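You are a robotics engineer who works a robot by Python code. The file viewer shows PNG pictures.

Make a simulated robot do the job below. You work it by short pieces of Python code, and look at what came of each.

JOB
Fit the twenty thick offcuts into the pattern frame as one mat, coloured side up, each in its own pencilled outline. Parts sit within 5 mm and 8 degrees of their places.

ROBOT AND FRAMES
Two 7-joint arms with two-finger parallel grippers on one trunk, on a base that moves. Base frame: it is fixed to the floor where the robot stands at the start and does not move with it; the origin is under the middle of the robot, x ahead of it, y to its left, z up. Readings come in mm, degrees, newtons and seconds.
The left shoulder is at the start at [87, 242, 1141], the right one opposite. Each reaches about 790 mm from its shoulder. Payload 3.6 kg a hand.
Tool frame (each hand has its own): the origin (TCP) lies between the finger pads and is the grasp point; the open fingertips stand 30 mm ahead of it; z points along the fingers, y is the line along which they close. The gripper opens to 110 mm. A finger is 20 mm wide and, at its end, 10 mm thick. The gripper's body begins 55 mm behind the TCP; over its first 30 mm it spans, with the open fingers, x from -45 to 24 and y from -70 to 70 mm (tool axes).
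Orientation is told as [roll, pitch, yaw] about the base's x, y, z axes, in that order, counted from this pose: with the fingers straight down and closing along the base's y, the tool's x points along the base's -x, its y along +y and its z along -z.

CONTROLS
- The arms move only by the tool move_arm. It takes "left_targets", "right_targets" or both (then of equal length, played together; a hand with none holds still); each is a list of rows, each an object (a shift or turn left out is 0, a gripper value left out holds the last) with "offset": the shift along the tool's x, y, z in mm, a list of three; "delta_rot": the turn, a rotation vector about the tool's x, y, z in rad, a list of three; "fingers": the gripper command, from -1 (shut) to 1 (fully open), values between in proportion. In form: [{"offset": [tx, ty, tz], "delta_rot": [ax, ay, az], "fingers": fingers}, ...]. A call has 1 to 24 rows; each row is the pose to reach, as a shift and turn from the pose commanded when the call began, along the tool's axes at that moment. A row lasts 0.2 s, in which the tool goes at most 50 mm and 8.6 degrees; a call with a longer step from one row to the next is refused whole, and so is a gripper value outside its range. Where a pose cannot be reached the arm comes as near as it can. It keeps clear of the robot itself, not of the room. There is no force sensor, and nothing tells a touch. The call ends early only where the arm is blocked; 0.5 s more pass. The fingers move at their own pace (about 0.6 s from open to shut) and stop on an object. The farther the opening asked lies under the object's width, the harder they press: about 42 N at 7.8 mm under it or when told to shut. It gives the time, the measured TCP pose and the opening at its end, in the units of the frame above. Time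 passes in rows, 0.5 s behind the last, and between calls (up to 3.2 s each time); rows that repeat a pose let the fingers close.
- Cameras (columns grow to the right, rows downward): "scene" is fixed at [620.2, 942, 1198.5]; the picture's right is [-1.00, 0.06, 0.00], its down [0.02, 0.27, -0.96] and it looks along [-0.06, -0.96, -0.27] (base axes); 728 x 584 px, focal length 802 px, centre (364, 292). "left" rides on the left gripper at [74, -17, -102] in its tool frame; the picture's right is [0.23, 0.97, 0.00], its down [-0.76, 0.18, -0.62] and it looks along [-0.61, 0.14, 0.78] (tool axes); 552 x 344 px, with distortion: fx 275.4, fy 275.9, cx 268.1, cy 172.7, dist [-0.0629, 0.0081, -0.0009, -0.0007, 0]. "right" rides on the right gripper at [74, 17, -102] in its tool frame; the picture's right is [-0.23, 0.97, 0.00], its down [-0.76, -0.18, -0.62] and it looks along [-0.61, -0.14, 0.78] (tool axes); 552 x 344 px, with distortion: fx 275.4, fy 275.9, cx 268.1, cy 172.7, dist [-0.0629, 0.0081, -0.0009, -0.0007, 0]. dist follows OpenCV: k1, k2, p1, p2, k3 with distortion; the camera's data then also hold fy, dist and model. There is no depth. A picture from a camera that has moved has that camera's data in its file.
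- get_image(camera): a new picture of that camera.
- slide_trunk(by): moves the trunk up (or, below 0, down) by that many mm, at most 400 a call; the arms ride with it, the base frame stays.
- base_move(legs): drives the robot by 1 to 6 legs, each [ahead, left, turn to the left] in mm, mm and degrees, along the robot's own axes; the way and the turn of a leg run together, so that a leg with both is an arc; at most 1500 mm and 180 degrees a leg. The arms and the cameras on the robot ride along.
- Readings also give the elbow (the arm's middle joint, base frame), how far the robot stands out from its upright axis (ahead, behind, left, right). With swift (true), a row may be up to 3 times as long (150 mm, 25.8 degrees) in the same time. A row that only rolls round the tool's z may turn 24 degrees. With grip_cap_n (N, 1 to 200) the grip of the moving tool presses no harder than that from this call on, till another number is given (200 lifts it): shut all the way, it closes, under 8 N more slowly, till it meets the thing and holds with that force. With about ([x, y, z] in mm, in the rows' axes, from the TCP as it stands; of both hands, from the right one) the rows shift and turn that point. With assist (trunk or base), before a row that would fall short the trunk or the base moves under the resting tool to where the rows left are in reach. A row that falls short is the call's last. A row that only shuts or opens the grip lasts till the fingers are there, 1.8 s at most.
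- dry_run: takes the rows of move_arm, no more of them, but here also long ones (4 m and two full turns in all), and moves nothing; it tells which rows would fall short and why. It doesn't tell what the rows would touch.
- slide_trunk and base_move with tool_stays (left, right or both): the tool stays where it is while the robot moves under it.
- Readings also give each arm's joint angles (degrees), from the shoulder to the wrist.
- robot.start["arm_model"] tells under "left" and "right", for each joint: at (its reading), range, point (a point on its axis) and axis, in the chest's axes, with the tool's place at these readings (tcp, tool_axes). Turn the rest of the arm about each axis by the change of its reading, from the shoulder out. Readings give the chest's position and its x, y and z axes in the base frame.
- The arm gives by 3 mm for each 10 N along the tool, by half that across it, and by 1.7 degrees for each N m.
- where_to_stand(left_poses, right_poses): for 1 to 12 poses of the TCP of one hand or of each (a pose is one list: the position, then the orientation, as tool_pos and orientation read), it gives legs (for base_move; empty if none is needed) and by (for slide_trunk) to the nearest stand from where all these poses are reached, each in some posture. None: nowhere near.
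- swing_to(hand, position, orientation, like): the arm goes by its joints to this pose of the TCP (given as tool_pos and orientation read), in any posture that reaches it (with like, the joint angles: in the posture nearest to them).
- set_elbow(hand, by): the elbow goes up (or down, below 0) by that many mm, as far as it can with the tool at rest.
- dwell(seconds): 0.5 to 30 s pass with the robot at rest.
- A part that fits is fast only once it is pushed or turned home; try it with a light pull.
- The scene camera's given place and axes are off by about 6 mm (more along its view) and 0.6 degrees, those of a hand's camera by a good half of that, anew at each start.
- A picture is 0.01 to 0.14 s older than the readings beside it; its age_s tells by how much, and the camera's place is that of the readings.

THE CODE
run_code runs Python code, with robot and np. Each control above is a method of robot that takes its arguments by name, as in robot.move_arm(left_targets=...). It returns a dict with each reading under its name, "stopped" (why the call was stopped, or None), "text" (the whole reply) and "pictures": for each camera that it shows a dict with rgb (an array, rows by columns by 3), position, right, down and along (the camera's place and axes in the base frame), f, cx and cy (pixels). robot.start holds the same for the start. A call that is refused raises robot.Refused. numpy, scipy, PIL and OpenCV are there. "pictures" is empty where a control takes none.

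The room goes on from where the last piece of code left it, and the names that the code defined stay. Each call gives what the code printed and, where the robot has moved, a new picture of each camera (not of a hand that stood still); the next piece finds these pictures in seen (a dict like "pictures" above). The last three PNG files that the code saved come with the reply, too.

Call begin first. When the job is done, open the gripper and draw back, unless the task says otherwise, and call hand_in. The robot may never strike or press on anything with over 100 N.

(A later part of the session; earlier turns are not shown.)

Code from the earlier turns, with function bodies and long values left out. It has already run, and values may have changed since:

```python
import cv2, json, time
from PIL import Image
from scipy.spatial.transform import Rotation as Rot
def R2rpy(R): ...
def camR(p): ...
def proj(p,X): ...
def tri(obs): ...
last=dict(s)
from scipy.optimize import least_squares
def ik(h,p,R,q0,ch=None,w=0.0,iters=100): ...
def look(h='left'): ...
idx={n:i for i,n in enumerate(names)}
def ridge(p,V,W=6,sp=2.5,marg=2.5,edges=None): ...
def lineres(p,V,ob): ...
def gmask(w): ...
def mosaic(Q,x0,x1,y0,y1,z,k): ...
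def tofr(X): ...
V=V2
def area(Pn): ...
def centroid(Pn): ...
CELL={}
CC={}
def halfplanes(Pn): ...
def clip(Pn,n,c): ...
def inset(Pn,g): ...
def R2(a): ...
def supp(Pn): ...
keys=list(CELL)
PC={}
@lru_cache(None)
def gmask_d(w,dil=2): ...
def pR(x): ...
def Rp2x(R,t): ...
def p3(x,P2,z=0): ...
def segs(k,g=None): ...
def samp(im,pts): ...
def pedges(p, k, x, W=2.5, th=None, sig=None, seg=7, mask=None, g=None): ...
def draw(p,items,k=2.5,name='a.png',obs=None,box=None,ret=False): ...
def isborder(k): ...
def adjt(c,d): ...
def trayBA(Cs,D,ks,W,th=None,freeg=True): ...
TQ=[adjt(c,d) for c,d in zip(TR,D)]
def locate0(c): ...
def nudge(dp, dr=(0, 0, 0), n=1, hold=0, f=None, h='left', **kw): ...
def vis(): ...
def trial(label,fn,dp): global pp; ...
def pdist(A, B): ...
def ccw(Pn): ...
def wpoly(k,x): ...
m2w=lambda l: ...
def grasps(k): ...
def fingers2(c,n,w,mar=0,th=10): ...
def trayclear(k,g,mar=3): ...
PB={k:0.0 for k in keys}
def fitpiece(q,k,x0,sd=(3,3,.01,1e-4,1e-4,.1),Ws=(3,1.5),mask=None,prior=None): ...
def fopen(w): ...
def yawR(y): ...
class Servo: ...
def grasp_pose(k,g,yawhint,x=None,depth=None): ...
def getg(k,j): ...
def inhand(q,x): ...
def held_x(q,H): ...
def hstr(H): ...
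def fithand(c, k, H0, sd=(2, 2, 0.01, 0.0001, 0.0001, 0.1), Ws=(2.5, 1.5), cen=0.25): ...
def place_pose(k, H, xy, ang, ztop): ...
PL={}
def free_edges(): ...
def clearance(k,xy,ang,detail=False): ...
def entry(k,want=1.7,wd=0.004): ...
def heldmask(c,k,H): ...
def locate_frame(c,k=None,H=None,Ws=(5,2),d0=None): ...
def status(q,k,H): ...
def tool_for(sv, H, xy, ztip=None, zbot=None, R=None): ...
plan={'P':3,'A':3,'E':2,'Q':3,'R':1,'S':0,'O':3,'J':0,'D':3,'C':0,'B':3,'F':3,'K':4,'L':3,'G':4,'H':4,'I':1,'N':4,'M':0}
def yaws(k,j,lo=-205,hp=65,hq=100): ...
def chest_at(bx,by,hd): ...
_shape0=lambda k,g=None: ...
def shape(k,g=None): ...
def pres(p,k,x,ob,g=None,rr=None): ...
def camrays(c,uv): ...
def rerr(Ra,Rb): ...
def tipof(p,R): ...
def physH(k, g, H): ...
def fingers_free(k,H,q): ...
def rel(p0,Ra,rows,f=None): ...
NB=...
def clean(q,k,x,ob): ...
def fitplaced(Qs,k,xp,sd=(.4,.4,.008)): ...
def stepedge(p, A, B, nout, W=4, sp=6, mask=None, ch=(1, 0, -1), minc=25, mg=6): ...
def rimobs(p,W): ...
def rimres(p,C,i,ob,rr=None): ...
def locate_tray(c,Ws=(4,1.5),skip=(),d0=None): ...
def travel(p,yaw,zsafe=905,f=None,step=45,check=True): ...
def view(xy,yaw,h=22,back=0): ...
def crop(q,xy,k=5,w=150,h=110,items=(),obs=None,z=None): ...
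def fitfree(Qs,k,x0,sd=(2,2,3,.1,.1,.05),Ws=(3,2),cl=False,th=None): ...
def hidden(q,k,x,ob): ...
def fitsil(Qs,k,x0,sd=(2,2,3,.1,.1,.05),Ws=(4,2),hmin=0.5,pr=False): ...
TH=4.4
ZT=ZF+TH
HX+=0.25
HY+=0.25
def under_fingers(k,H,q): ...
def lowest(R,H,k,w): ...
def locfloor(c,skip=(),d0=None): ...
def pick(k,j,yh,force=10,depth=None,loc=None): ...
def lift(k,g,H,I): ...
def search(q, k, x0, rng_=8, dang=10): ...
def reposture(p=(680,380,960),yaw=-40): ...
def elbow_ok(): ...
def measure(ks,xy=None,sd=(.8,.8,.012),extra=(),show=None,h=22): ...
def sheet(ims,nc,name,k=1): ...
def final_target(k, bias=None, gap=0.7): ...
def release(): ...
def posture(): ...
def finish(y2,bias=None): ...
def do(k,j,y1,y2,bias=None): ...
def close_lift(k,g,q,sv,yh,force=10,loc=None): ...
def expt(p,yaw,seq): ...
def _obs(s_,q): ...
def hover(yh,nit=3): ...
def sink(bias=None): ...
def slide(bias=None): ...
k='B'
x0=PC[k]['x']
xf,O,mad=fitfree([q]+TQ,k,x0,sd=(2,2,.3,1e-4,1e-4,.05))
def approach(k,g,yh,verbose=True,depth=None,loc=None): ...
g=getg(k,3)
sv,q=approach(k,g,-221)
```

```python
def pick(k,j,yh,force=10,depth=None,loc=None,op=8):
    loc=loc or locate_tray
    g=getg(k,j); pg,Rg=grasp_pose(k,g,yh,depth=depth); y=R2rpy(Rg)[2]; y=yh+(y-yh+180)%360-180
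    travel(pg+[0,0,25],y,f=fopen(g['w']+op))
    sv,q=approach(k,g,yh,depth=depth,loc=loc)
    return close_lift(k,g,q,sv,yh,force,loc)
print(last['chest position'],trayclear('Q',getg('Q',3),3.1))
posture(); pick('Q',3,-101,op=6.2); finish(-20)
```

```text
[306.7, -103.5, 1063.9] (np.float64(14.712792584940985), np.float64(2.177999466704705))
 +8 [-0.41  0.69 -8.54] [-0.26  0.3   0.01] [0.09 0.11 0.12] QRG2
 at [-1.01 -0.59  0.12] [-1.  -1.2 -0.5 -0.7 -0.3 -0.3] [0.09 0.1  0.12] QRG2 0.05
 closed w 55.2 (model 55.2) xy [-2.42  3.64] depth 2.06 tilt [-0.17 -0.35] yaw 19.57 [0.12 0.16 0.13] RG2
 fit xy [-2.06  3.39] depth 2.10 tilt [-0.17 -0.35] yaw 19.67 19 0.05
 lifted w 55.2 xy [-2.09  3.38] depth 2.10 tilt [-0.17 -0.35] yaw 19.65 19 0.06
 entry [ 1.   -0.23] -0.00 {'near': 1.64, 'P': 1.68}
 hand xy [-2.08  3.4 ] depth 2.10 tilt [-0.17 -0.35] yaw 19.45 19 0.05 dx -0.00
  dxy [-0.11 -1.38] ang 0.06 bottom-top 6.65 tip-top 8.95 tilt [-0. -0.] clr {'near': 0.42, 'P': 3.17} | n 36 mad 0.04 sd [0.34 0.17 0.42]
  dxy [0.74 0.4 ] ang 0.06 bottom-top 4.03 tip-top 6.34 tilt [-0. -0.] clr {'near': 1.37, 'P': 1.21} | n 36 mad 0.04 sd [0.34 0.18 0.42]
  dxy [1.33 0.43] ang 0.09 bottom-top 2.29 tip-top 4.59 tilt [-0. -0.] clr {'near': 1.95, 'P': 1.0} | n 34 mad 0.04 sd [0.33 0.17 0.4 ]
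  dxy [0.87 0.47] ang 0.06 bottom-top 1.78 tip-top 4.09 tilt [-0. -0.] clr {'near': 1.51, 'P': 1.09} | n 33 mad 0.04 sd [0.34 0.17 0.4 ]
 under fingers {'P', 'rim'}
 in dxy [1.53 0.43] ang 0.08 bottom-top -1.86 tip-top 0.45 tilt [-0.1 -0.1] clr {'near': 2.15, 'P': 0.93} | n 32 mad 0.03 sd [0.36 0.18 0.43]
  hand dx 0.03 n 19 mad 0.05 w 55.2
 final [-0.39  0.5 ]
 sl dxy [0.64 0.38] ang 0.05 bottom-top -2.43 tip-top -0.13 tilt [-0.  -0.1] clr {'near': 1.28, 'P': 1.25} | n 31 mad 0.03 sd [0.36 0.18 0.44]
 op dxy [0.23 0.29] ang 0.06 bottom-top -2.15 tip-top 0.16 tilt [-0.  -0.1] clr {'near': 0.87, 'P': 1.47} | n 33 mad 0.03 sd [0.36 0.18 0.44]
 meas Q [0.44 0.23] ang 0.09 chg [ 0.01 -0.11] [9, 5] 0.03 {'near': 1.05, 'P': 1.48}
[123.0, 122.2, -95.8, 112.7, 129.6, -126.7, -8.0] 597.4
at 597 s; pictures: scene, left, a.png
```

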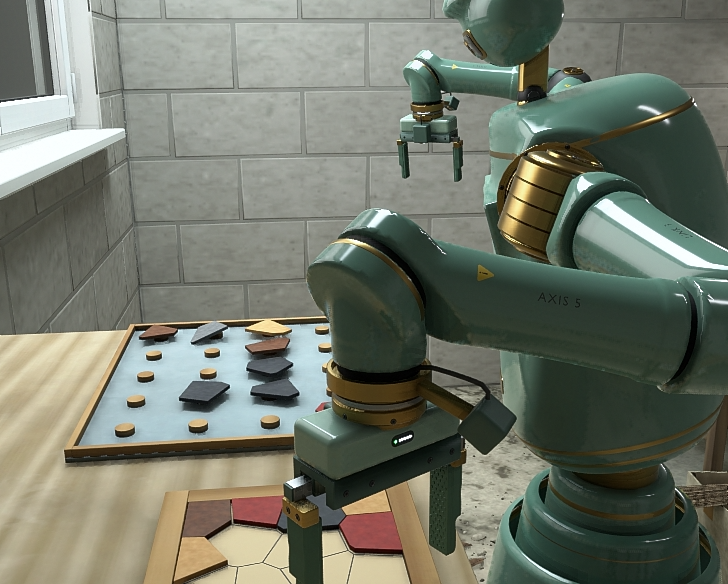

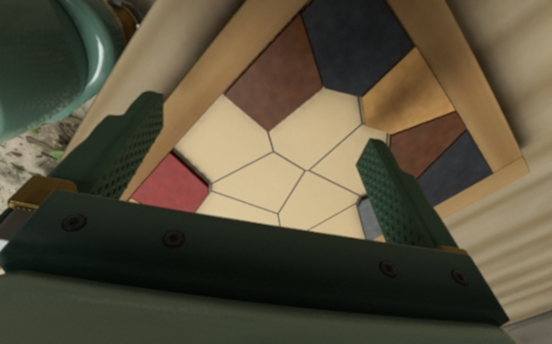

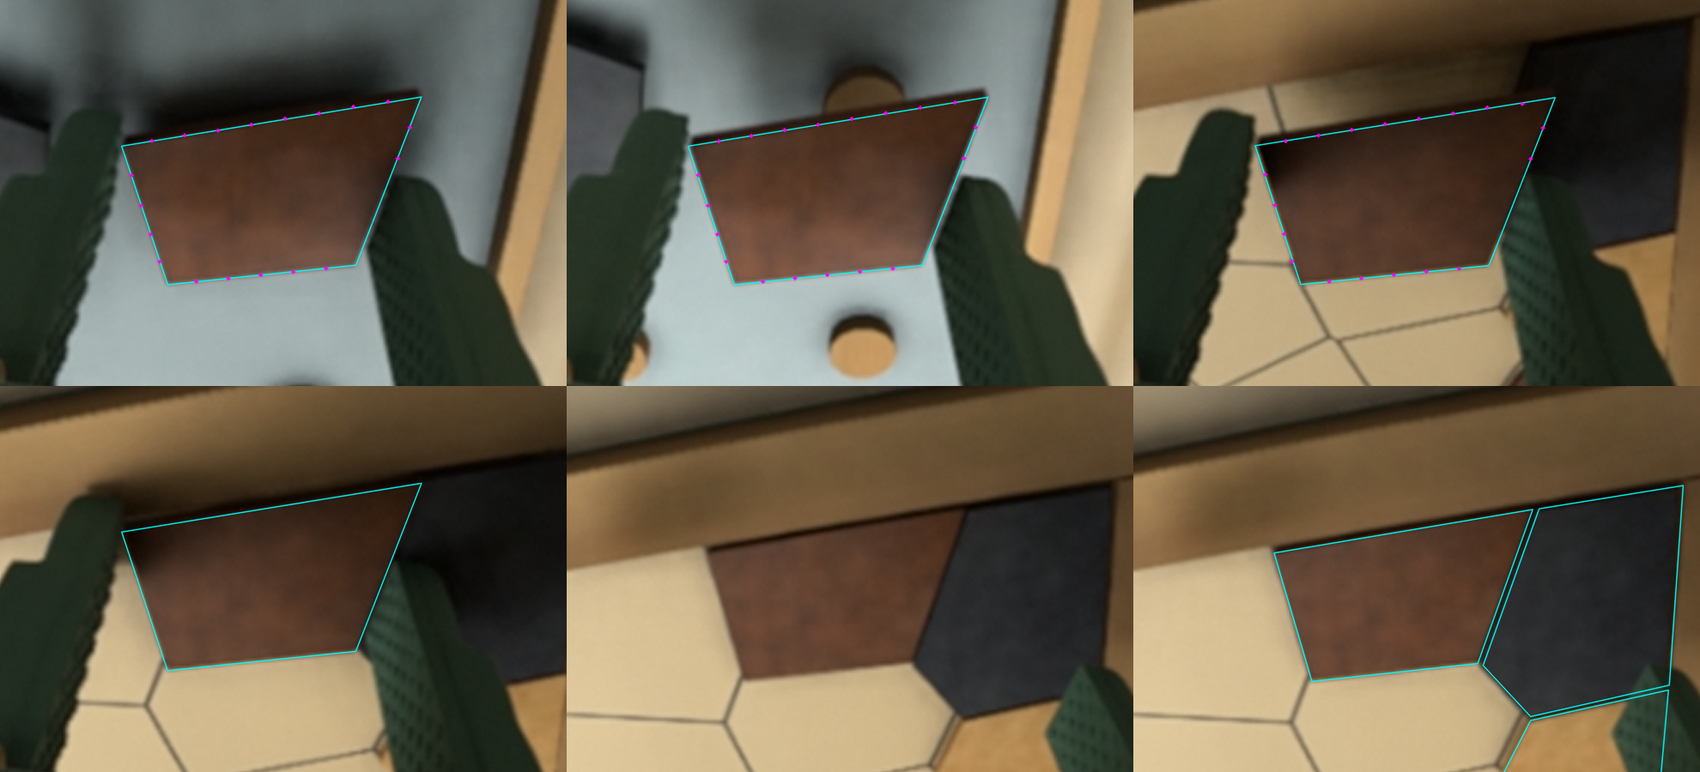

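```python
OK_=2.0; OX0,OX1,OY0,OY1=520,778,255,574
oxs=OX1-(np.arange(int((OX1-OX0)*OK_))+.5)/OK_; oys=OY1-(np.arange(int((OY1-OY0)*OK_))+.5)/OK_
OXX,OYY=np.meshgrid(oxs,oys,indexing='ij'); _F=tofr(np.c_[OXX.ravel(),OYY.ravel(),np.zeros(OXX.size)]).reshape(*OXX.shape,2)
INNER=(np.abs(_F[...,0])<HX)&(np.abs(_F[...,1])<HY); OUTER=(np.abs(_F[...,0])<HX+25)&(np.abs(_F[...,1])<HY+25)
OZ=np.where(INNER,ZT,ZT-0.4); OPW=np.c_[OXX.ravel(),OYY.ravel(),OZ.ravel()]
def w2o(Pn): return np.c_[(OY1-Pn[:,1])*OK_-.5,(OX1-Pn[:,0])*OK_-.5]
def topmask(ks):
    m=OUTER.astype(np.uint8)
    for k in keys:
        if k not in ks: cv2.fillConvexPoly(m,np.round(w2o(inset(CELL[k],-2.2)+CC[k])*16).astype(np.int32),0,8,4)
    return m
def otop(q,m):
    cz=(OPW-q['position'])@camR(q); good=((cz[:,2]>10)&(np.abs(cz[:,0]/cz[:,2])<1.25)&(np.abs(cz[:,1]/cz[:,2])<0.9)).reshape(OXX.shape)
    uv=proj(q,OPW).astype(np.float32).reshape(*OXX.shape,2); free=np.pad((1-m)[2:-2,2:-2],2)
    v=(cv2.remap(free,uv[...,0],uv[...,1],cv2.INTER_NEAREST)>0)&good&(np.linalg.norm(cz,axis=1).reshape(OXX.shape)<270)
    return np.log(cv2.remap(q['rgb'].astype(np.float32),uv[...,0],uv[...,1],cv2.INTER_CUBIC).clip(0,None)+25),v
def bandp(I,v):
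    w=v.astype(np.float32); gb=lambda a,s_:cv2.GaussianBlur(a,(0,0),s_*OK_)
    return gb(I*w[...,None],.6)/(gb(w,.6)[...,None]+1e-6)-gb(I*w[...,None],2.2)/(gb(w,2.2)[...,None]+1e-6)
REF=[]
def addref(q):
    I,v=otop(q,gmask_d(round(q['w']))); REF.append(dict(q=q,I=I,v=v,ks=set(PL),pos=q['position'].copy()))
def patches(q,m,ref,ks):
    I,v=otop(q,m); v=v&ref['v']&(topmask(ks&ref['ks'])>0)
    if v.sum()<500: return []
    A=bandp(I,v); B=bandp(ref['I'],v); ve=cv2.erode(v.astype(np.uint8),np.ones((7,7),np.uint8))>0
    out=[]; S=32
    for r0 in range(4,A.shape[0]-S-4,S):
        for c0 in range(4,A.shape[1]-S-4,S):
            w=ve[r0:r0+S,c0:c0+S]
            if w.sum()<250: continue
            rr,cc=np.nonzero(w); rr=rr+r0; cc=cc+c0; a=A[rr,cc]
            if a.std()<0.012: continue
            sub=B[max(0,r0-10):r0+S+10,max(0,c0-10):c0+S+10]; o=np.array([max(0,r0-10),max(0,c0-10)]); gr,gc=np.gradient(sub,axis=(0,1)); t=np.zeros(2)
            for it in range(8):
                mx=(cc-o[1]+t[1]).astype(np.float32)[None]; my=(rr-o[0]+t[0]).astype(np.float32)[None]
                b,g0,g1=[cv2.remap(z,mx,my,cv2.INTER_LINEAR,borderMode=cv2.BORDER_REPLICATE)[0].ravel() for z in(sub,gr,gc)]
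                gain=np.clip((a.ravel()@b)/(b@b),.5,2); J=np.c_[g0,g1]*gain; e=a.ravel()-gain*b; Hh=J.T@J
                dt=np.linalg.solve(Hh+np.eye(2)*np.trace(Hh)*.02,J.T@e); t+=np.clip(dt,-1.5,1.5)
                if np.abs(dt).max()<.03: break
            ncc=a.ravel()@b/np.sqrt((a**2).sum()*(b@b))
            if ncc<0.8 or np.abs(t).max()>6: continue
            wt=(g0**2+g1**2).reshape(-1,3).sum(1); rc=np.array([wt@rr,wt@cc])/wt.sum(); X=np.array([OX1-(rc[0]+.5)/OK_,OY1-(rc[1]+.5)/OK_,OZ[int(rc[0]),int(rc[1])]])
            ev,evec=np.linalg.eigh(Hh); uv=proj(q,X)[0]; Xr=X-np.r_[t/OK_,0]
            for i in(0,1):
                if i==1 or ev[0]>0.25*ev[1]: out.append((*uv,*Xr,*evec[:,i]))
    return out
def locate_frame(c,k=None,H=None,Ws=(5,2),d0=None,lines=True,photo=True,nref=2,excl=None):
    m=gmask_d(round(c['w'])) if H is None else heldmask(c,k,H); m2=cv2.dilate(m,np.ones((5,5),np.uint8)); d=np.zeros(6) if d0 is None else d0; fe=free_edges()
    for W in Ws:
        q=adjt(c,d); ob=ridge(q,V,W,edges=fe if lines else set()); ob=ob[m2[np.round(ob[:,2]).astype(int),np.round(ob[:,1]).astype(int)]==0]
        pm=[]
        if photo:
            cand=sorted([r for r in REF if r['q'] is not excl and r['q']['t']!=c['t']],key=lambda r:np.linalg.norm(r['pos']-q['position'])+40*np.linalg.norm(r['q']['along']-q['along'])+12*len(set(PL)-r['ks']))[:nref]
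            for r in cand: pm+=patches(q,m,r,set(PL)-{k})
        pm=np.array(pm).reshape(-1,7); rc=camrays(c,pm[:,:2]) if len(pm) else np.zeros((0,3))
        def f(d):
            q=adjt(c,d); r=rc@camR(q).T; X=q['position']+r*((pm[:,4]-q['position'][2])/r[:,2])[:,None]
            return np.r_[lineres(q,V,ob)/0.12 if len(ob) else [],((X[:,:2]-pm[:,2:4])*pm[:,5:7]).sum(1)/0.2,d/np.array([.8,.8,.7,.35,.35,.35])]
        r=least_squares(f,d,loss='soft_l1',f_scale=1.2); d=r.x
    q=adjt(c,d); q['d']=d; q['n']=len(ob)*1000+len(pm); q['sd']=np.sqrt(np.diag(np.linalg.inv(r.jac.T@r.jac)))[:3]; q['mad']=np.median(np.abs(r.fun[len(ob):-6]))*0.2 if len(pm) else 0; q['ob']=np.r_[ob[:,1:],pm[:,:2]]
    return q
RING=[]
for y in range(-200,96,42):
    R=yawR(y); travel(np.r_[np.array([650,415])+R[:2,0]*12,ZT+30+18],y,zsafe=ZT+48,f=1); q=locate_frame(look(),photo=False); RING.append(q); addref(q); print(y,q['n'],np.round(q['sd'],2),np.round(q['d'],1))
for q in RING:
    t0=time.time(); q2=locate_frame(q,lines=False); print(q2['n'],np.round(q2['vp']-q['vp'],2),np.round(rerr(q2['vR'],q['vR']),2),np.round(q2['sd'],2),'%.2f'%q2['mad'],'tip',np.round(tipof(q2['vp'],q2['vR'])-tipof(q['vp'],q['vR']),2),'%.1fs'%(time.time()-t0))
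Image.fromarray(mosaic(RING,520,778,255,574,ZT,4)).save('a.png')
```

```text
-200 149000 [0.04 0.07 0.09] [-1.8 -0.6  1.2  0.1  0.2 -0. ]
-158 142000 [0.05 0.07 0.08] [-0.1 -1.1  0.4  0.1 -0.2 -0.3]
-116 149000 [0.06 0.05 0.07] [ 0.2 -0.7  1.5 -0.1 -0.2  0. ]
-74 149000 [0.05 0.05 0.08] [ 0.8 -0.3 -0.3 -0.  -0.   0.1]
-32 150000 [0.04 0.06 0.09] [-0.5 -1.1 -0.9 -0.2 -0.2 -0.3]
10 141000 [0.04 0.07 0.08] [ 0.  -0.4  0.4  0.2 -0.3  0.1]
52 141000 [0.06 0.06 0.07] [-0.3  0.9  2.2  0.2 -0.1 -0. ]
94 150000 [0.06 0.06 0.07] [-1.3 -0.3  0.1 -0.2 -0.   0.1]
22 [0.17 0.27 0.16] [ 0.04  0.02 -0.08] [0.11 0.19 0.14] 0.07 tip [0.16 0.29 0.16] 2.2s
22 [0.1  0.29 0.19] [-0.1   0.09  0.01] [0.13 0.18 0.15] 0.06 tip [0.05 0.24 0.19] 1.8s
13 [ 0.07  0.11 -0.35] [-0.03  0.    0.05] [0.2  0.23 0.19] 0.14 tip [ 0.07  0.1  -0.35] 2.6s
19 [-0.13  0.15  0.15] [-0.02  0.03 -0.03] [0.31 0.2  0.25] 0.14 tip [-0.15  0.14  0.15] 2.5s
20 [-0.06 -0.08  0.05] [ 0.05 -0.03  0.01] [0.2  0.19 0.21] 0.07 tip [-0.04 -0.05  0.05] 3.6s
26 [ 0.1   0.15 -0.1 ] [-0.07  0.02 -0.01] [0.13 0.14 0.16] 0.09 tip [ 0.09  0.11 -0.1 ] 2.0s
26 [ 0.14 -0.13 -0.13] [0.03 0.04 0.02] [0.18 0.19 0.24] 0.24 tip [ 0.11 -0.11 -0.13] 2.2s
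19 [ 0.21 -0.29 -0.06] [0.11 0.19 0.09] [0.25 0.29 0.21] 0.13 tip [ 0.11 -0.23 -0.06] 1.8s
at 614 s; pictures: scene, left, a.png
```

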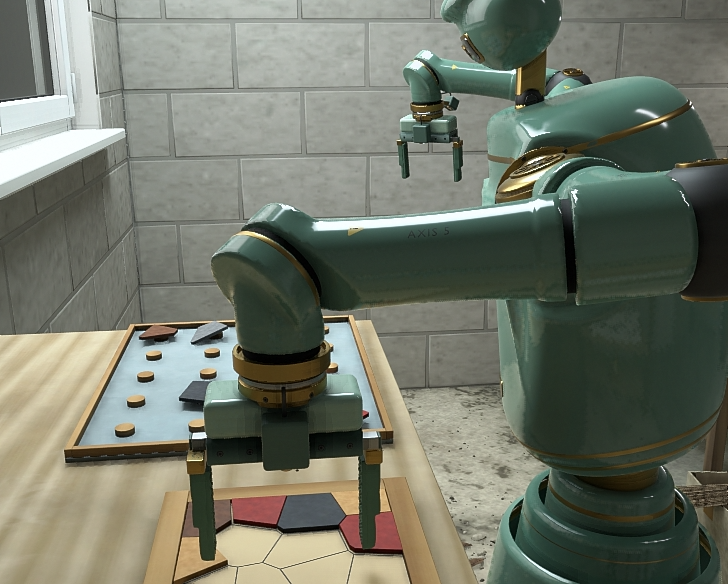

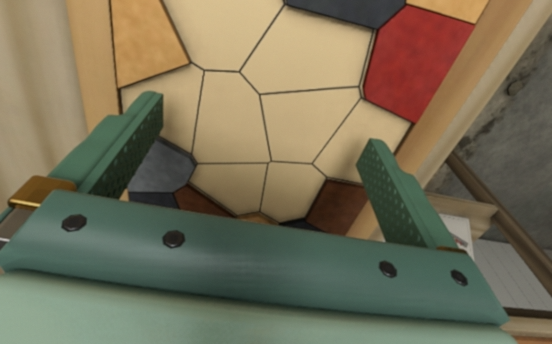

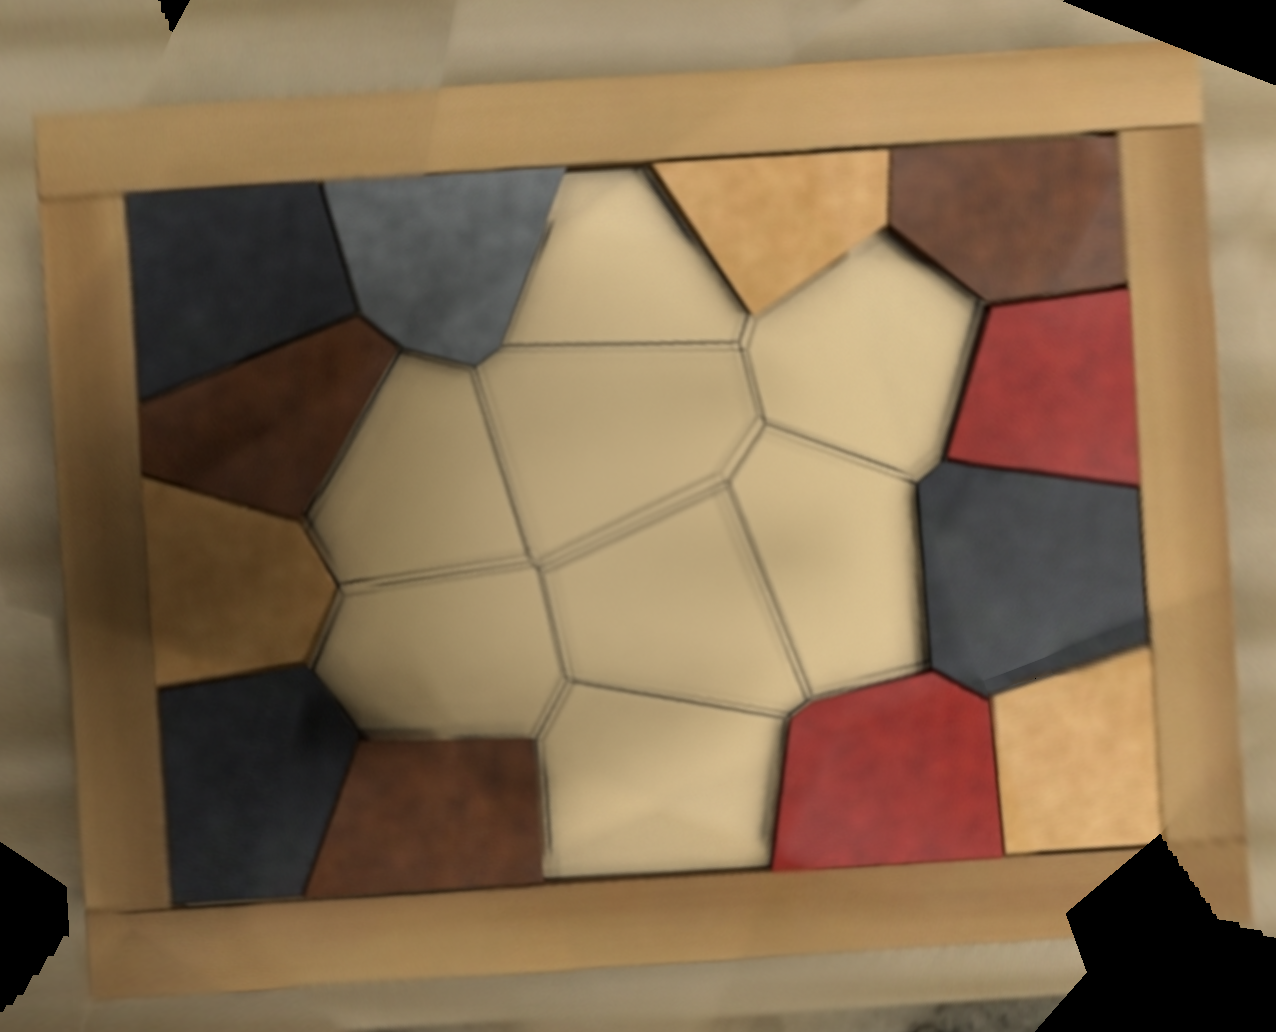

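```python
locate_frame.__defaults__=(None,None,(5,2),None,True,True,4,None)
def view(xy,yaw,h=22,back=0):
    R=yawR(yaw); travel(np.r_[np.array(xy)+R[:2,0]*(-back),ZT+30+h],yaw,zsafe=ZT+30+h,f=1); q=locate_frame(look())
    if q['sd'].max()<0.16: addref(q)
    return q
for k in PL:
    x,O,mad=fitplaced(RING,k,PL[k],(.35,.35,.006)); print(k,np.round(x[:2]-CC[k],2),'%.2f'%np.degrees(x[5]),'chg',np.round(x[:2]-PL[k][:2],2),sum(len(o[1]) for o in O),'%.2f'%mad); PL[k]=x
do('R',1,-200,-7)
```

```text
T [ 0.7  -0.05] -0.15 chg [0. 0.] 0 0.00
P [0.41 0.4 ] 0.30 chg [0. 0.] 0 0.00
A [ 0.34 -0.24] 0.22 chg [0. 0.] 0 0.00
E [-0.32  0.3 ] -0.33 chg [ 0.58 -0.38] 8 0.11
J [-1.08 -0.25] -0.39 chg [0. 0.] 0 0.00
O [-0.51  0.34] -0.13 chg [0. 0.] 0 0.00
S [-0.46 -0.45] 0.07 chg [0. 0.] 0 0.00
K [0.54 0.15] -0.04 chg [ 0.13 -0.23] 1 0.08
F [0.36 0.17] 0.17 chg [0. 0.] 0 0.00
B [-0.14 -0.79] -0.08 chg [-0.06 -0.71] 8 0.11
D [-0.48 -1.05] -0.31 chg [-0.01 -0.05] 36 0.05
Q [ 0.76 -1.07] -0.02 chg [ 0.31 -1.29] 12 0.10
 +8 [-0.66  1.   -8.79] [ 0.03  0.12 -0.  ] [0.08 0.09 0.09] RGIN03
 at [-0.22 -0.95  0.25] [-0.2 -0.5 -0.5 -0.6 -0.6  0.2] [0.08 0.1  0.1 ] RGIN03 0.06
 at [-0.85 -0.48 -0.31] [-1.2 -0.6  1.6 -0.5 -0.5  0.2] [0.08 0.1  0.1 ] RGIN03 0.06
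 closed w 59.8 (model 59.7) xy [ 5.31 -0.37] depth 2.36 tilt [ 0.09 -0.13] yaw 6.97 [0.17 0.18 0.11] GIN03
 fit xy [ 5.88 -0.38] depth 2.41 tilt [ 0.09 -0.13] yaw 6.85 22 0.09
 lifted w 59.9 xy [ 5.9 -0.5] depth 2.41 tilt [ 0.09 -0.13] yaw 6.82 24 0.12
 entry [ 3.93 -0.92] 0.07 {'S': 1.47, 'Q': 1.46}
 hand xy [ 5.81 -0.35] depth 2.41 tilt [ 0.09 -0.13] yaw 6.96 23 0.13 dx -0.08
  dxy [ 3.81 -0.92] ang 0.17 bottom-top 5.82 tip-top 7.81 tilt [-0.3 -0. ] clr {'S': 1.43, 'Q': 1.43} | n 54076 mad 0.09 sd [0.05 0.05 0.06]
  dxy [ 3.32 -0.94] ang 0.15 bottom-top 5.40 tip-top 7.39 tilt [-0.3 -0.1] clr {'near': 3.83, 'S': 1.35, 'Q': 1.43} | n 55076 mad 0.09 sd [0.06 0.06 0.06]
  dxy [ 3.63 -1.03] ang 0.17 bottom-top 3.22 tip-top 5.21 tilt [-0.3 -0.1] clr {'S': 1.29, 'Q': 1.53} | n 54070 mad 0.12 sd [0.06 0.06 0.06]
  dxy [ 4.04 -1.15] ang 0.18 bottom-top 1.83 tip-top 3.82 tilt [-0.3 -0.1] clr {'S': 1.22, 'Q': 1.68} | n 53071 mad 0.12 sd [0.06 0.05 0.06]
 under fingers {'S', 'Q'}
 in dxy [ 4.4  -1.14] ang 0.16 bottom-top -1.73 tip-top 0.25 tilt [-0.3 -0. ] clr {'S': 1.28, 'Q': 1.7} | n 52074 mad 0.11 sd [0.05 0.05 0.05]
  hand dx -0.04 n 18 mad 0.12 w 59.9
 final [-0.35 -0.43]
 sl dxy [-0.05 -1.28] ang 0.12 bottom-top -1.46 tip-top 0.53 tilt [-0.3 -0.1] clr {'near': 0.46, 'S': 0.62, 'Q': 1.52} | n 53069 mad 0.13 sd [0.05 0.06 0.06]
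 op dxy [ 0.35 -1.38] ang 0.11 bottom-top -1.35 tip-top 0.64 tilt [-0.3 -0. ] clr {'near': 0.86, 'S': 0.57, 'Q': 1.65} | n 54066 mad 0.11 sd [0.06 0.06 0.06]
 meas R [ 0.06 -0.92] ang 0.06 chg [-0.09  0.41] [8, 8] 0.02 {'near': 0.63, 'S': 1.01, 'Q': 1.18}
[87.9, 120.1, -77.2, 115.7, 128.0, -99.9, 44.0] 643.2
at 643 s; pictures: scene, left, a.png
```

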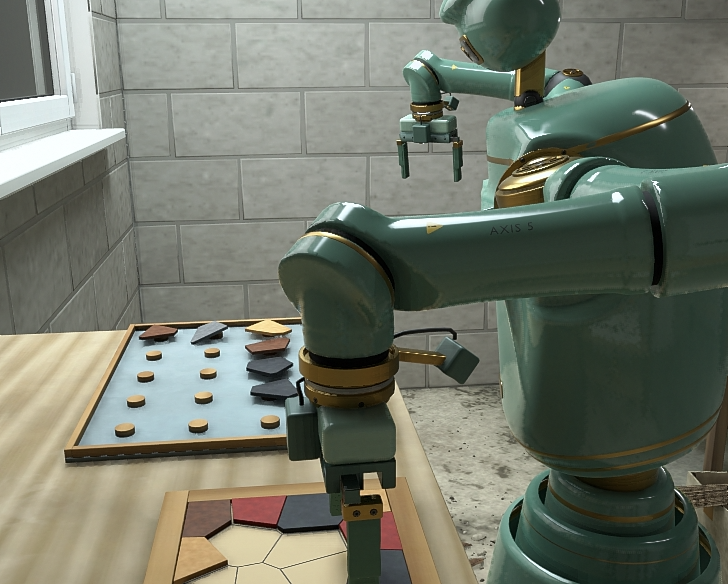

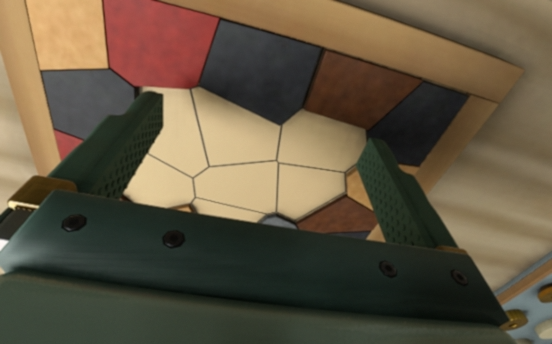

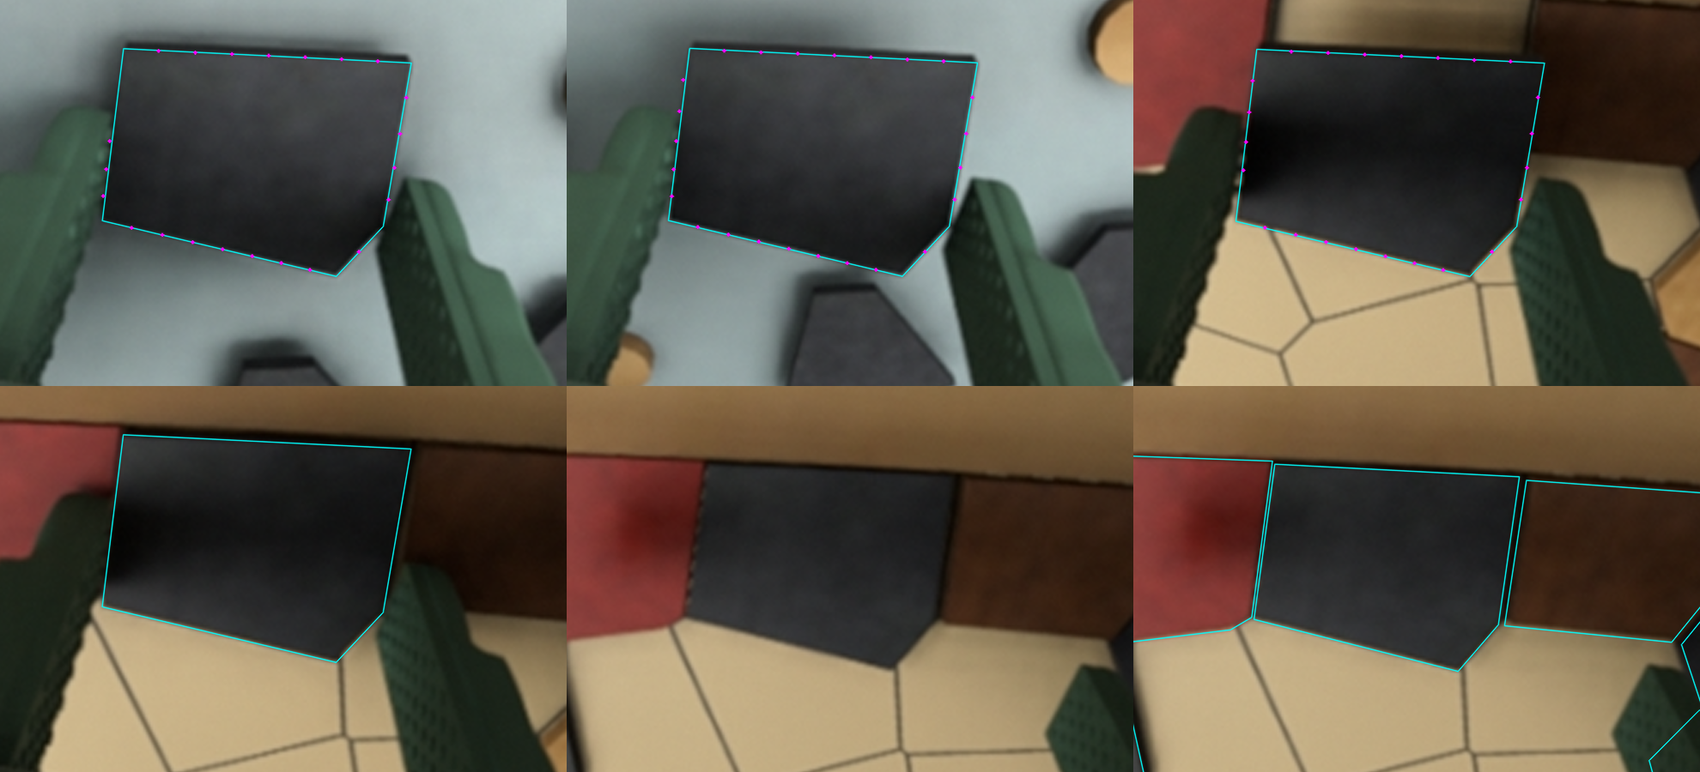

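```python
def clean(q,k,x,ob):
    if len(ob)==0: return ob
    j=ob[:,0].astype(int); hid=hidden(q,k,x,ob)
    free=np.array([NB[k][i] is not None and NB[k][i] not in PL for i in j])
    return ob[free&(hid>1.6)]
PL['Q']=np.r_[CC['Q']+[.44,.23],ZT,0,0,np.radians(.09)]; PL['B']=np.r_[CC['B']+[-.07,-.08],ZT,0,0,np.radians(-.13)]; PL['E']=np.r_[CC['E']+[-.7,.3],ZT,0,0,np.radians(-.3)]
print(last['chest position'])
for k,j,yh in (('C',0,-102),('H',4,-53),('M',0,-89)):
    pg,Rg=grasp_pose(k,getg(k,j),yh)
    for dz in(0,57):
        qq,e=ik('left',pg+[0,0,dz],Rg,[100,10,-90,50,125,-110,0]); print(k,np.round(pg),np.round(qq),round(e,1))
```

```text
[309.4, -103.4, 1058.0]
C [ 866. -215.  849.] [ 104.  -11.  -86.   26.  120. -109.  -18.] 0.0
C [ 866. -215.  849.] [ 110.  -12.  -85.   23.  126. -116.  -16.] 0.0
H [ 718. -233.  848.] [112.   3. -99.  80. 127. -99.  65.] 0.0
H [ 718. -233.  848.] [ 118.    3.  -98.   79.  135. -103.   66.] 0.0
M [ 796. -216.  847.] [ 103.   -7.  -88.   35.  144. -123.    9.] 0.0
M [ 796. -216.  847.] [ 110.   -8.  -88.   34.  153. -130.   14.] 0.0
at 643 s; pictures: none, as the robot has not moved
```

```python
posture(); MQ=[]
for p,y in (([800,-205,880],0),([795,-205,880],55),([810,-205,880],-45),([815,-212,880],-95),([800,-210,880],-150),([790,-210,880],-200)):
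    travel(p,y,zsafe=880 if MQ else 905,f=1); q=locate_tray(look()); MQ.append(q); print(q['ks'],np.round(q['sd'],2),np.round(q['d'],1),'%.2f'%q['mad'])
sheet([crop(q,[797,-217],3,180,130,z=816) for q in MQ],3,'a.png')
```

```text
C12 [0.28 0.18 0.33] [-0.7  1.7  0.4  0.1 -0.6 -0.1] 0.06
CINHL123 [0.14 0.07 0.12] [-0.4  1.4  0.3 -0.4 -0.3  0.3] 0.11
CH12 [0.18 0.13 0.17] [-0.4  1.9  0.5 -0.3 -0.3  0. ] 0.04
CH12 [0.18 0.13 0.12] [-0.1  0.4  0.2 -0.5 -0.1 -0.4] 0.05
CINH1 [0.19 0.16 0.15] [-1.  -0.6  0.3  0.7  0.3  0.3] 0.07
NH1 [0.21 0.18 0.24] [-1.5  0.3  0.7 -0.1 -0.2  0.2] 0.05
at 660 s; pictures: scene, left, a.png
```

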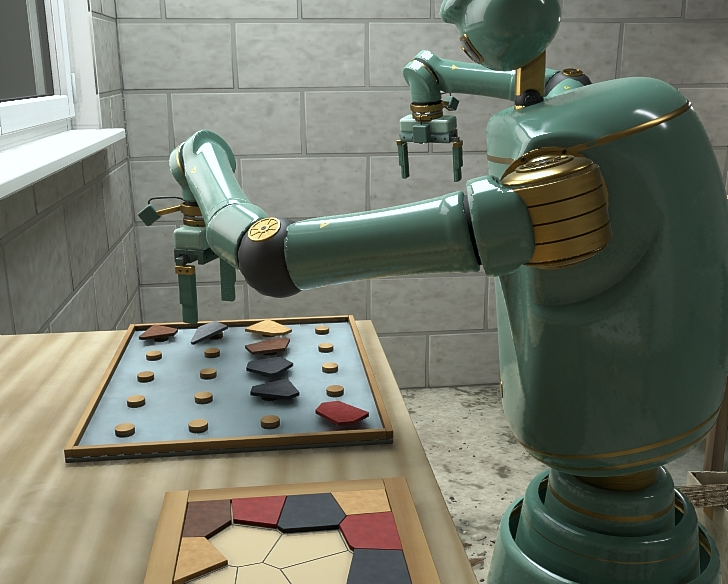

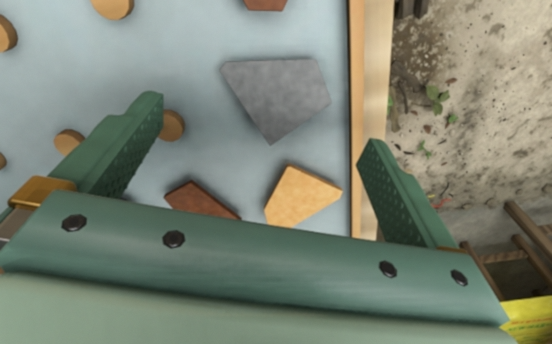

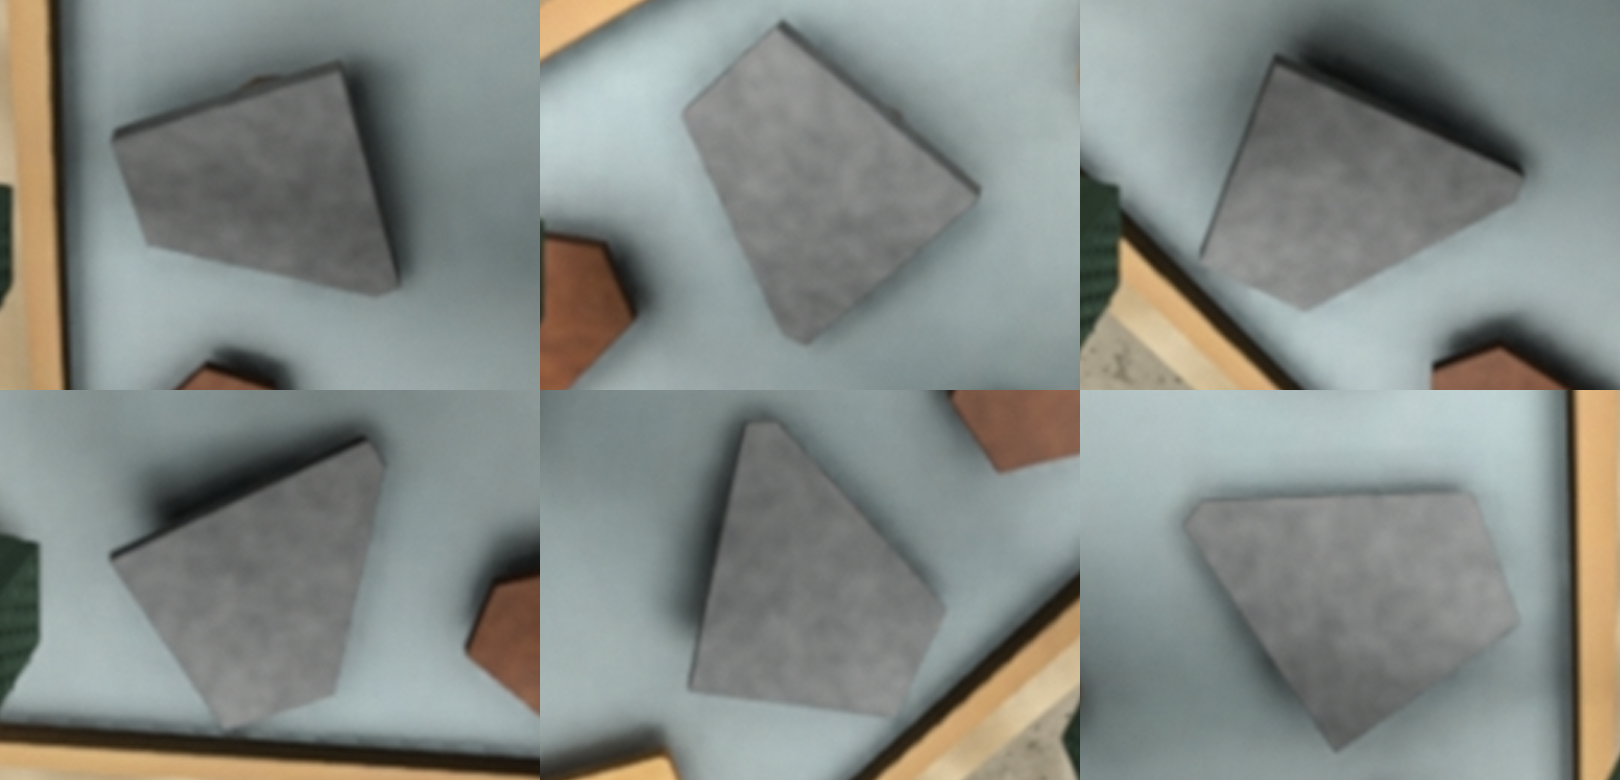

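```python
def cropo(q,xy,w,h,z):
    u=proj(q,np.r_[xy,z])[0]; return np.array([int(np.clip(u[0]-w/2,0,552-w)),int(np.clip(u[1]-h/2,0,344-h))])
o0,o5=cropo(MQ[0],[797,-217],180,130,816),cropo(MQ[5],[797,-217],180,130,816)
pa={12:((113,140),(1519,620)),9:((341,70),(1337,752)),21:((399,285),(1185,523)),20:((377,297),(1200,500)),19:((148,244),(1473,492))}
X={v:tri([(MQ[0],o0+np.array(a)/3-.33),(MQ[5],o5+(np.array(b)-[1080,390])/3-.33)])[0] for v,(a,b) in pa.items()}
print({v:np.round(x,1).tolist() for v,x in X.items()})
Pm=np.array([shape('M')[np.argmin(np.linalg.norm(shape('M')+CC['M']-V[idx[v],:2],axis=1))] for v in X]); Xs=np.array(list(X.values()))
Rr,rs=Rot.align_vectors(Xs-Xs.mean(0),np.c_[Pm-Pm.mean(0),np.zeros(5)]); Rr=Rr.as_matrix(); x0=Rp2x(Rr,Xs.mean(0)-Rr@np.r_[Pm.mean(0),0]); print('normal',Rr[:,2],rs,x0)
xm,O,mad=fitfree(MQ,'M',x0,Ws=(3,2,1.5)); print(xm,np.degrees(xm[3:]),mad,[len(o[1]) for o in O]); PC['M']['x']=xm
print(np.round(p3(xm,shape('M'),-TH),1))
xc,O,mad=fitfree(MQ+TQ,'C',PC['C']['x'],sd=(2,2,.3,1e-4,1e-4,.05)); print(xc-PC['C']['x'],mad); PC['C']['x']=xc
sheet([crop(q,[797,-217],3,180,130,z=816,items=[('M',xm)]) for q in MQ],3,'a.png')
for g in grasps('M'):
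    pg,Rg=grasp_pose('M',g,0); tips=np.array([pg+Rg@[a,b*(g['w']/2+t),30] for b in(-1,1) for a in(-10,10) for t in(0,14)])
    print(g['j'],round(g['w'],1),np.round(R2rpy(Rg)),'tip z',np.round(tips[:,2],1),'xy',np.round(tips[[0,1,4,5],:2]).tolist(),np.round(trayclear('M',g,4),1))
```

```text
{12: [789.0, -250.1, 823.0], 9: [764.8, -209.5, 828.2], 21: [813.3, -183.8, 812.1], 20: [817.5, -188.0, 812.3], 19: [813.8, -242.0, 816.3]}
normal [0.27100428 0.05488528 0.96101212] 1.1793197930788997 [ 7.96045711e+02 -2.17505295e+02  8.19575944e+02 -5.56098754e-02
  2.74582101e-01 -3.04485338e+00]
[ 7.96002082e+02 -2.17656817e+02  8.20581275e+02 -5.71675670e-02
  2.77381120e-01 -3.04551507e+00] [  -3.27546031   15.89276747 -174.49516011] 0.09750339892857451 [23, 22, 22, 22, 21, 20]
[[ 812.6 -242.5  812.7]
 [ 816.2 -188.5  808.5]
 [ 812.  -183.8  809.4]
 [ 763.7 -209.7  824.7]
 [ 787.6 -250.8  820.3]]
[ 2.00777212e-03  1.50406283e-02 -9.91298530e-03  3.21351412e-06
  1.06900614e-05  6.00059136e-03] 0.06646785050473558
0 53.0 [16.  4. 86.] tip z [811.9 808.2 813.5 809.7 826.2 829.9 827.7 831.5] xy [[816.0, -207.0], [829.0, -208.0], [765.0, -203.0], [751.0, -201.0]] [33.   8.5]
2 52.2 [ 5. 16. 28.] tip z [812.8 811.7 818.2 817.1 816.8 817.9 822.2 823.2] xy [[819.0, -239.0], [825.0, -252.0], [796.0, -193.0], [789.0, -180.0]] [ 1.6 24.8]
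3 58.1 [-15.   5. -60.] tip z [824.6 828.3 826.5 830.2 809.3 805.6 811.1 807.4] xy [[776.0, -229.0], [764.0, -236.0], [823.0, -200.0], [835.0, -193.0]] [28.9 12.7]
at 660 s; pictures: a.png
```

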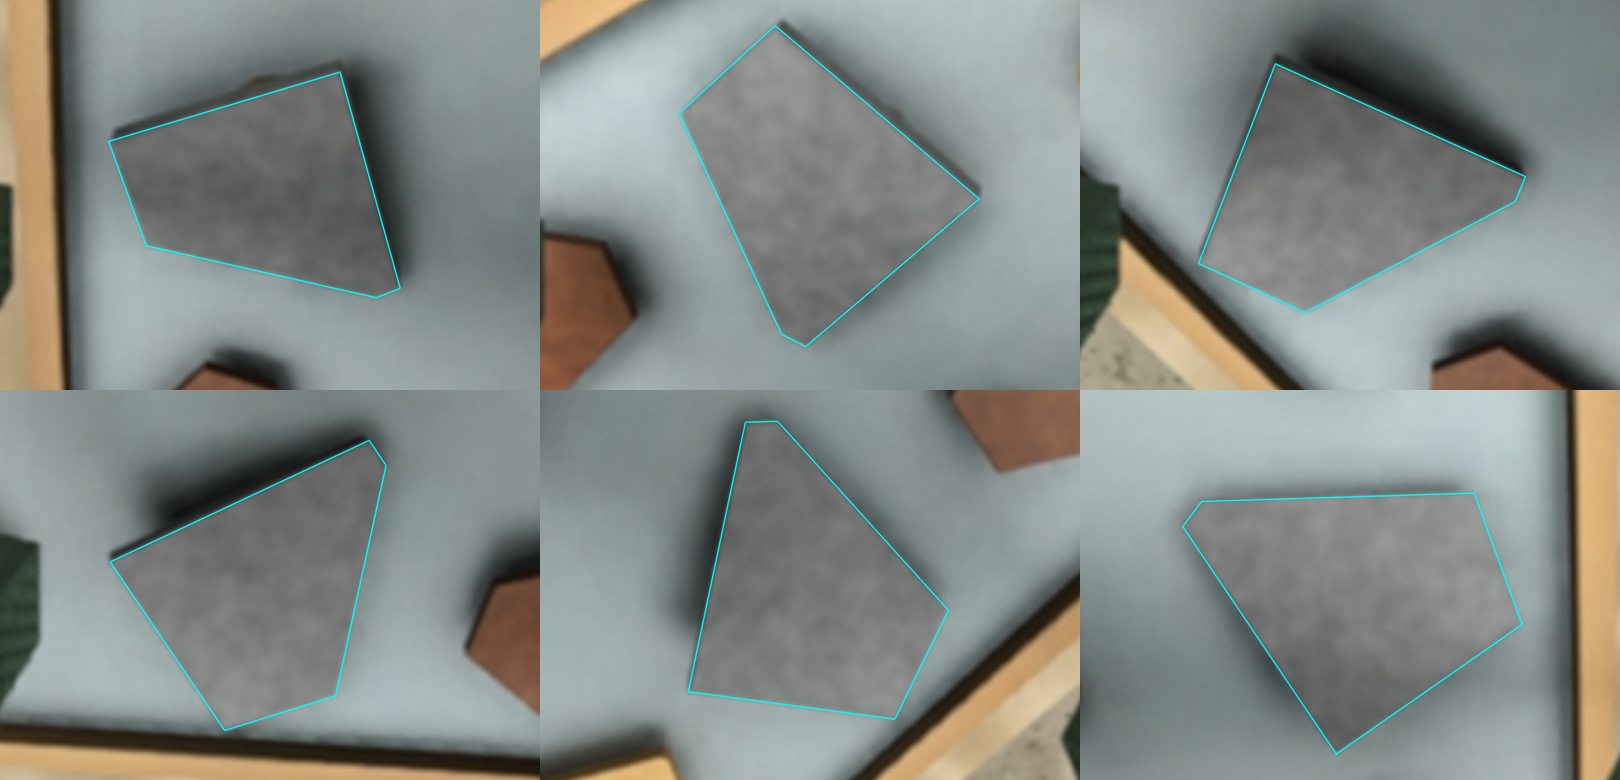

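```python
do('C',0,-102,91)
```

```text
+8 [-0.72  0.87 -8.81] [ 0.01  0.11 -0.29] [0.1  0.13 0.18] CH12
 at [-1.03 -0.82  0.19] [-1.3  0.2  0.5 -0.5 -0.4  0.2] [0.09 0.12 0.16] CH12 0.07
 at [-1.01 -0.85  0.23] [-1.3  0.2  0.4 -0.5 -0.3  0.3] [0.09 0.12 0.16] CH12 0.06
 at [-0.26 -0.49 -0.14] [-1.5  0.7  0.1 -0.6 -0.4  0.2] [0.09 0.12 0.16] CH12 0.06
 closed w 45.6 (model 45.5) xy [-1.88  4.38] depth 2.26 tilt [-0.02 -0.  ] yaw -90.50 [0.13 0.22 0.19] H12
 fit xy [-2.83  4.12] depth 2.18 tilt [-0.02 -0.  ] yaw -90.60 17 0.07
 lifted w 45.6 xy [-2.83  4.1 ] depth 2.18 tilt [-0.02 -0.  ] yaw -90.41 16 0.07
 entry [-1.   -0.11] 0.00 {'far': 1.65, 'B': 1.68, 'D': 2.37}
 hand xy [-2.71  4.15] depth 2.18 tilt [-0.02 -0.  ] yaw -90.49 17 0.06 dx 0.12
  dxy [-0.75  0.21] ang 0.02 bottom-top 7.76 tip-top 9.95 tilt [0.2 0.3] clr {'far': 1.38, 'B': 1.29, 'D': 2.5} | n 72061 mad 0.18 sd [0.05 0.07 0.12]
  dxy [-0.67 -0.02] ang -0.02 bottom-top 3.60 tip-top 5.79 tilt [0.2 0.2] clr {'far': 1.32, 'B': 1.49, 'D': 2.27} | n 70068 mad 0.18 sd [0.05 0.07 0.12]
  dxy [-1.48 -0.06] ang 0.01 bottom-top 3.19 tip-top 5.39 tilt [0.2 0.2] clr {'far': 2.13, 'B': 1.8, 'D': 2.69} | n 70069 mad 0.19 sd [0.05 0.07 0.11]
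  dxy [-0.99  0.89] ang 0.04 bottom-top 1.53 tip-top 3.72 tilt [0.2 0.2] clr {'far': 1.58, 'B': 0.73, 'D': 3.18} | n 71063 mad 0.16 sd [0.05 0.07 0.11]
 under fingers {'D', 'rim'}
 in dxy [-0.6   1.01] ang 0.07 bottom-top -2.02 tip-top 0.18 tilt [0.1 0.2] clr {'far': 1.19, 'B': 0.47, 'D': 3.05} | n 71059 mad 0.15 sd [0.05 0.06 0.11]
  hand dx -0.02 n 14 mad 0.08 w 45.6
 final [0.37 0.07]
 sl dxy [0.53 0.81] ang 0.07 bottom-top -2.26 tip-top -0.06 tilt [0.1 0.2] clr {'far': 0.06, 'B': 0.26, 'D': 2.25} | n 70052 mad 0.13 sd [0.05 0.07 0.11]
 op dxy [0.39 0.61] ang 0.04 bottom-top -2.09 tip-top 0.10 tilt [0.2 0.2] clr {'far': 0.22, 'B': 0.51, 'D': 2.18} | n 71066 mad 0.19 sd [0.05 0.07 0.11]
 meas C [0.34 0.71] ang 0.07 chg [-0.13 -0.  ] [7, 0] 0.04 {'far': 0.26, 'B': 0.43, 'D': 2.28}
[107.6, 102.7, -87.6, 101.3, 127.8, -114.0, -147.2] 692.1
at 692 s; pictures: scene, left, a.png
```

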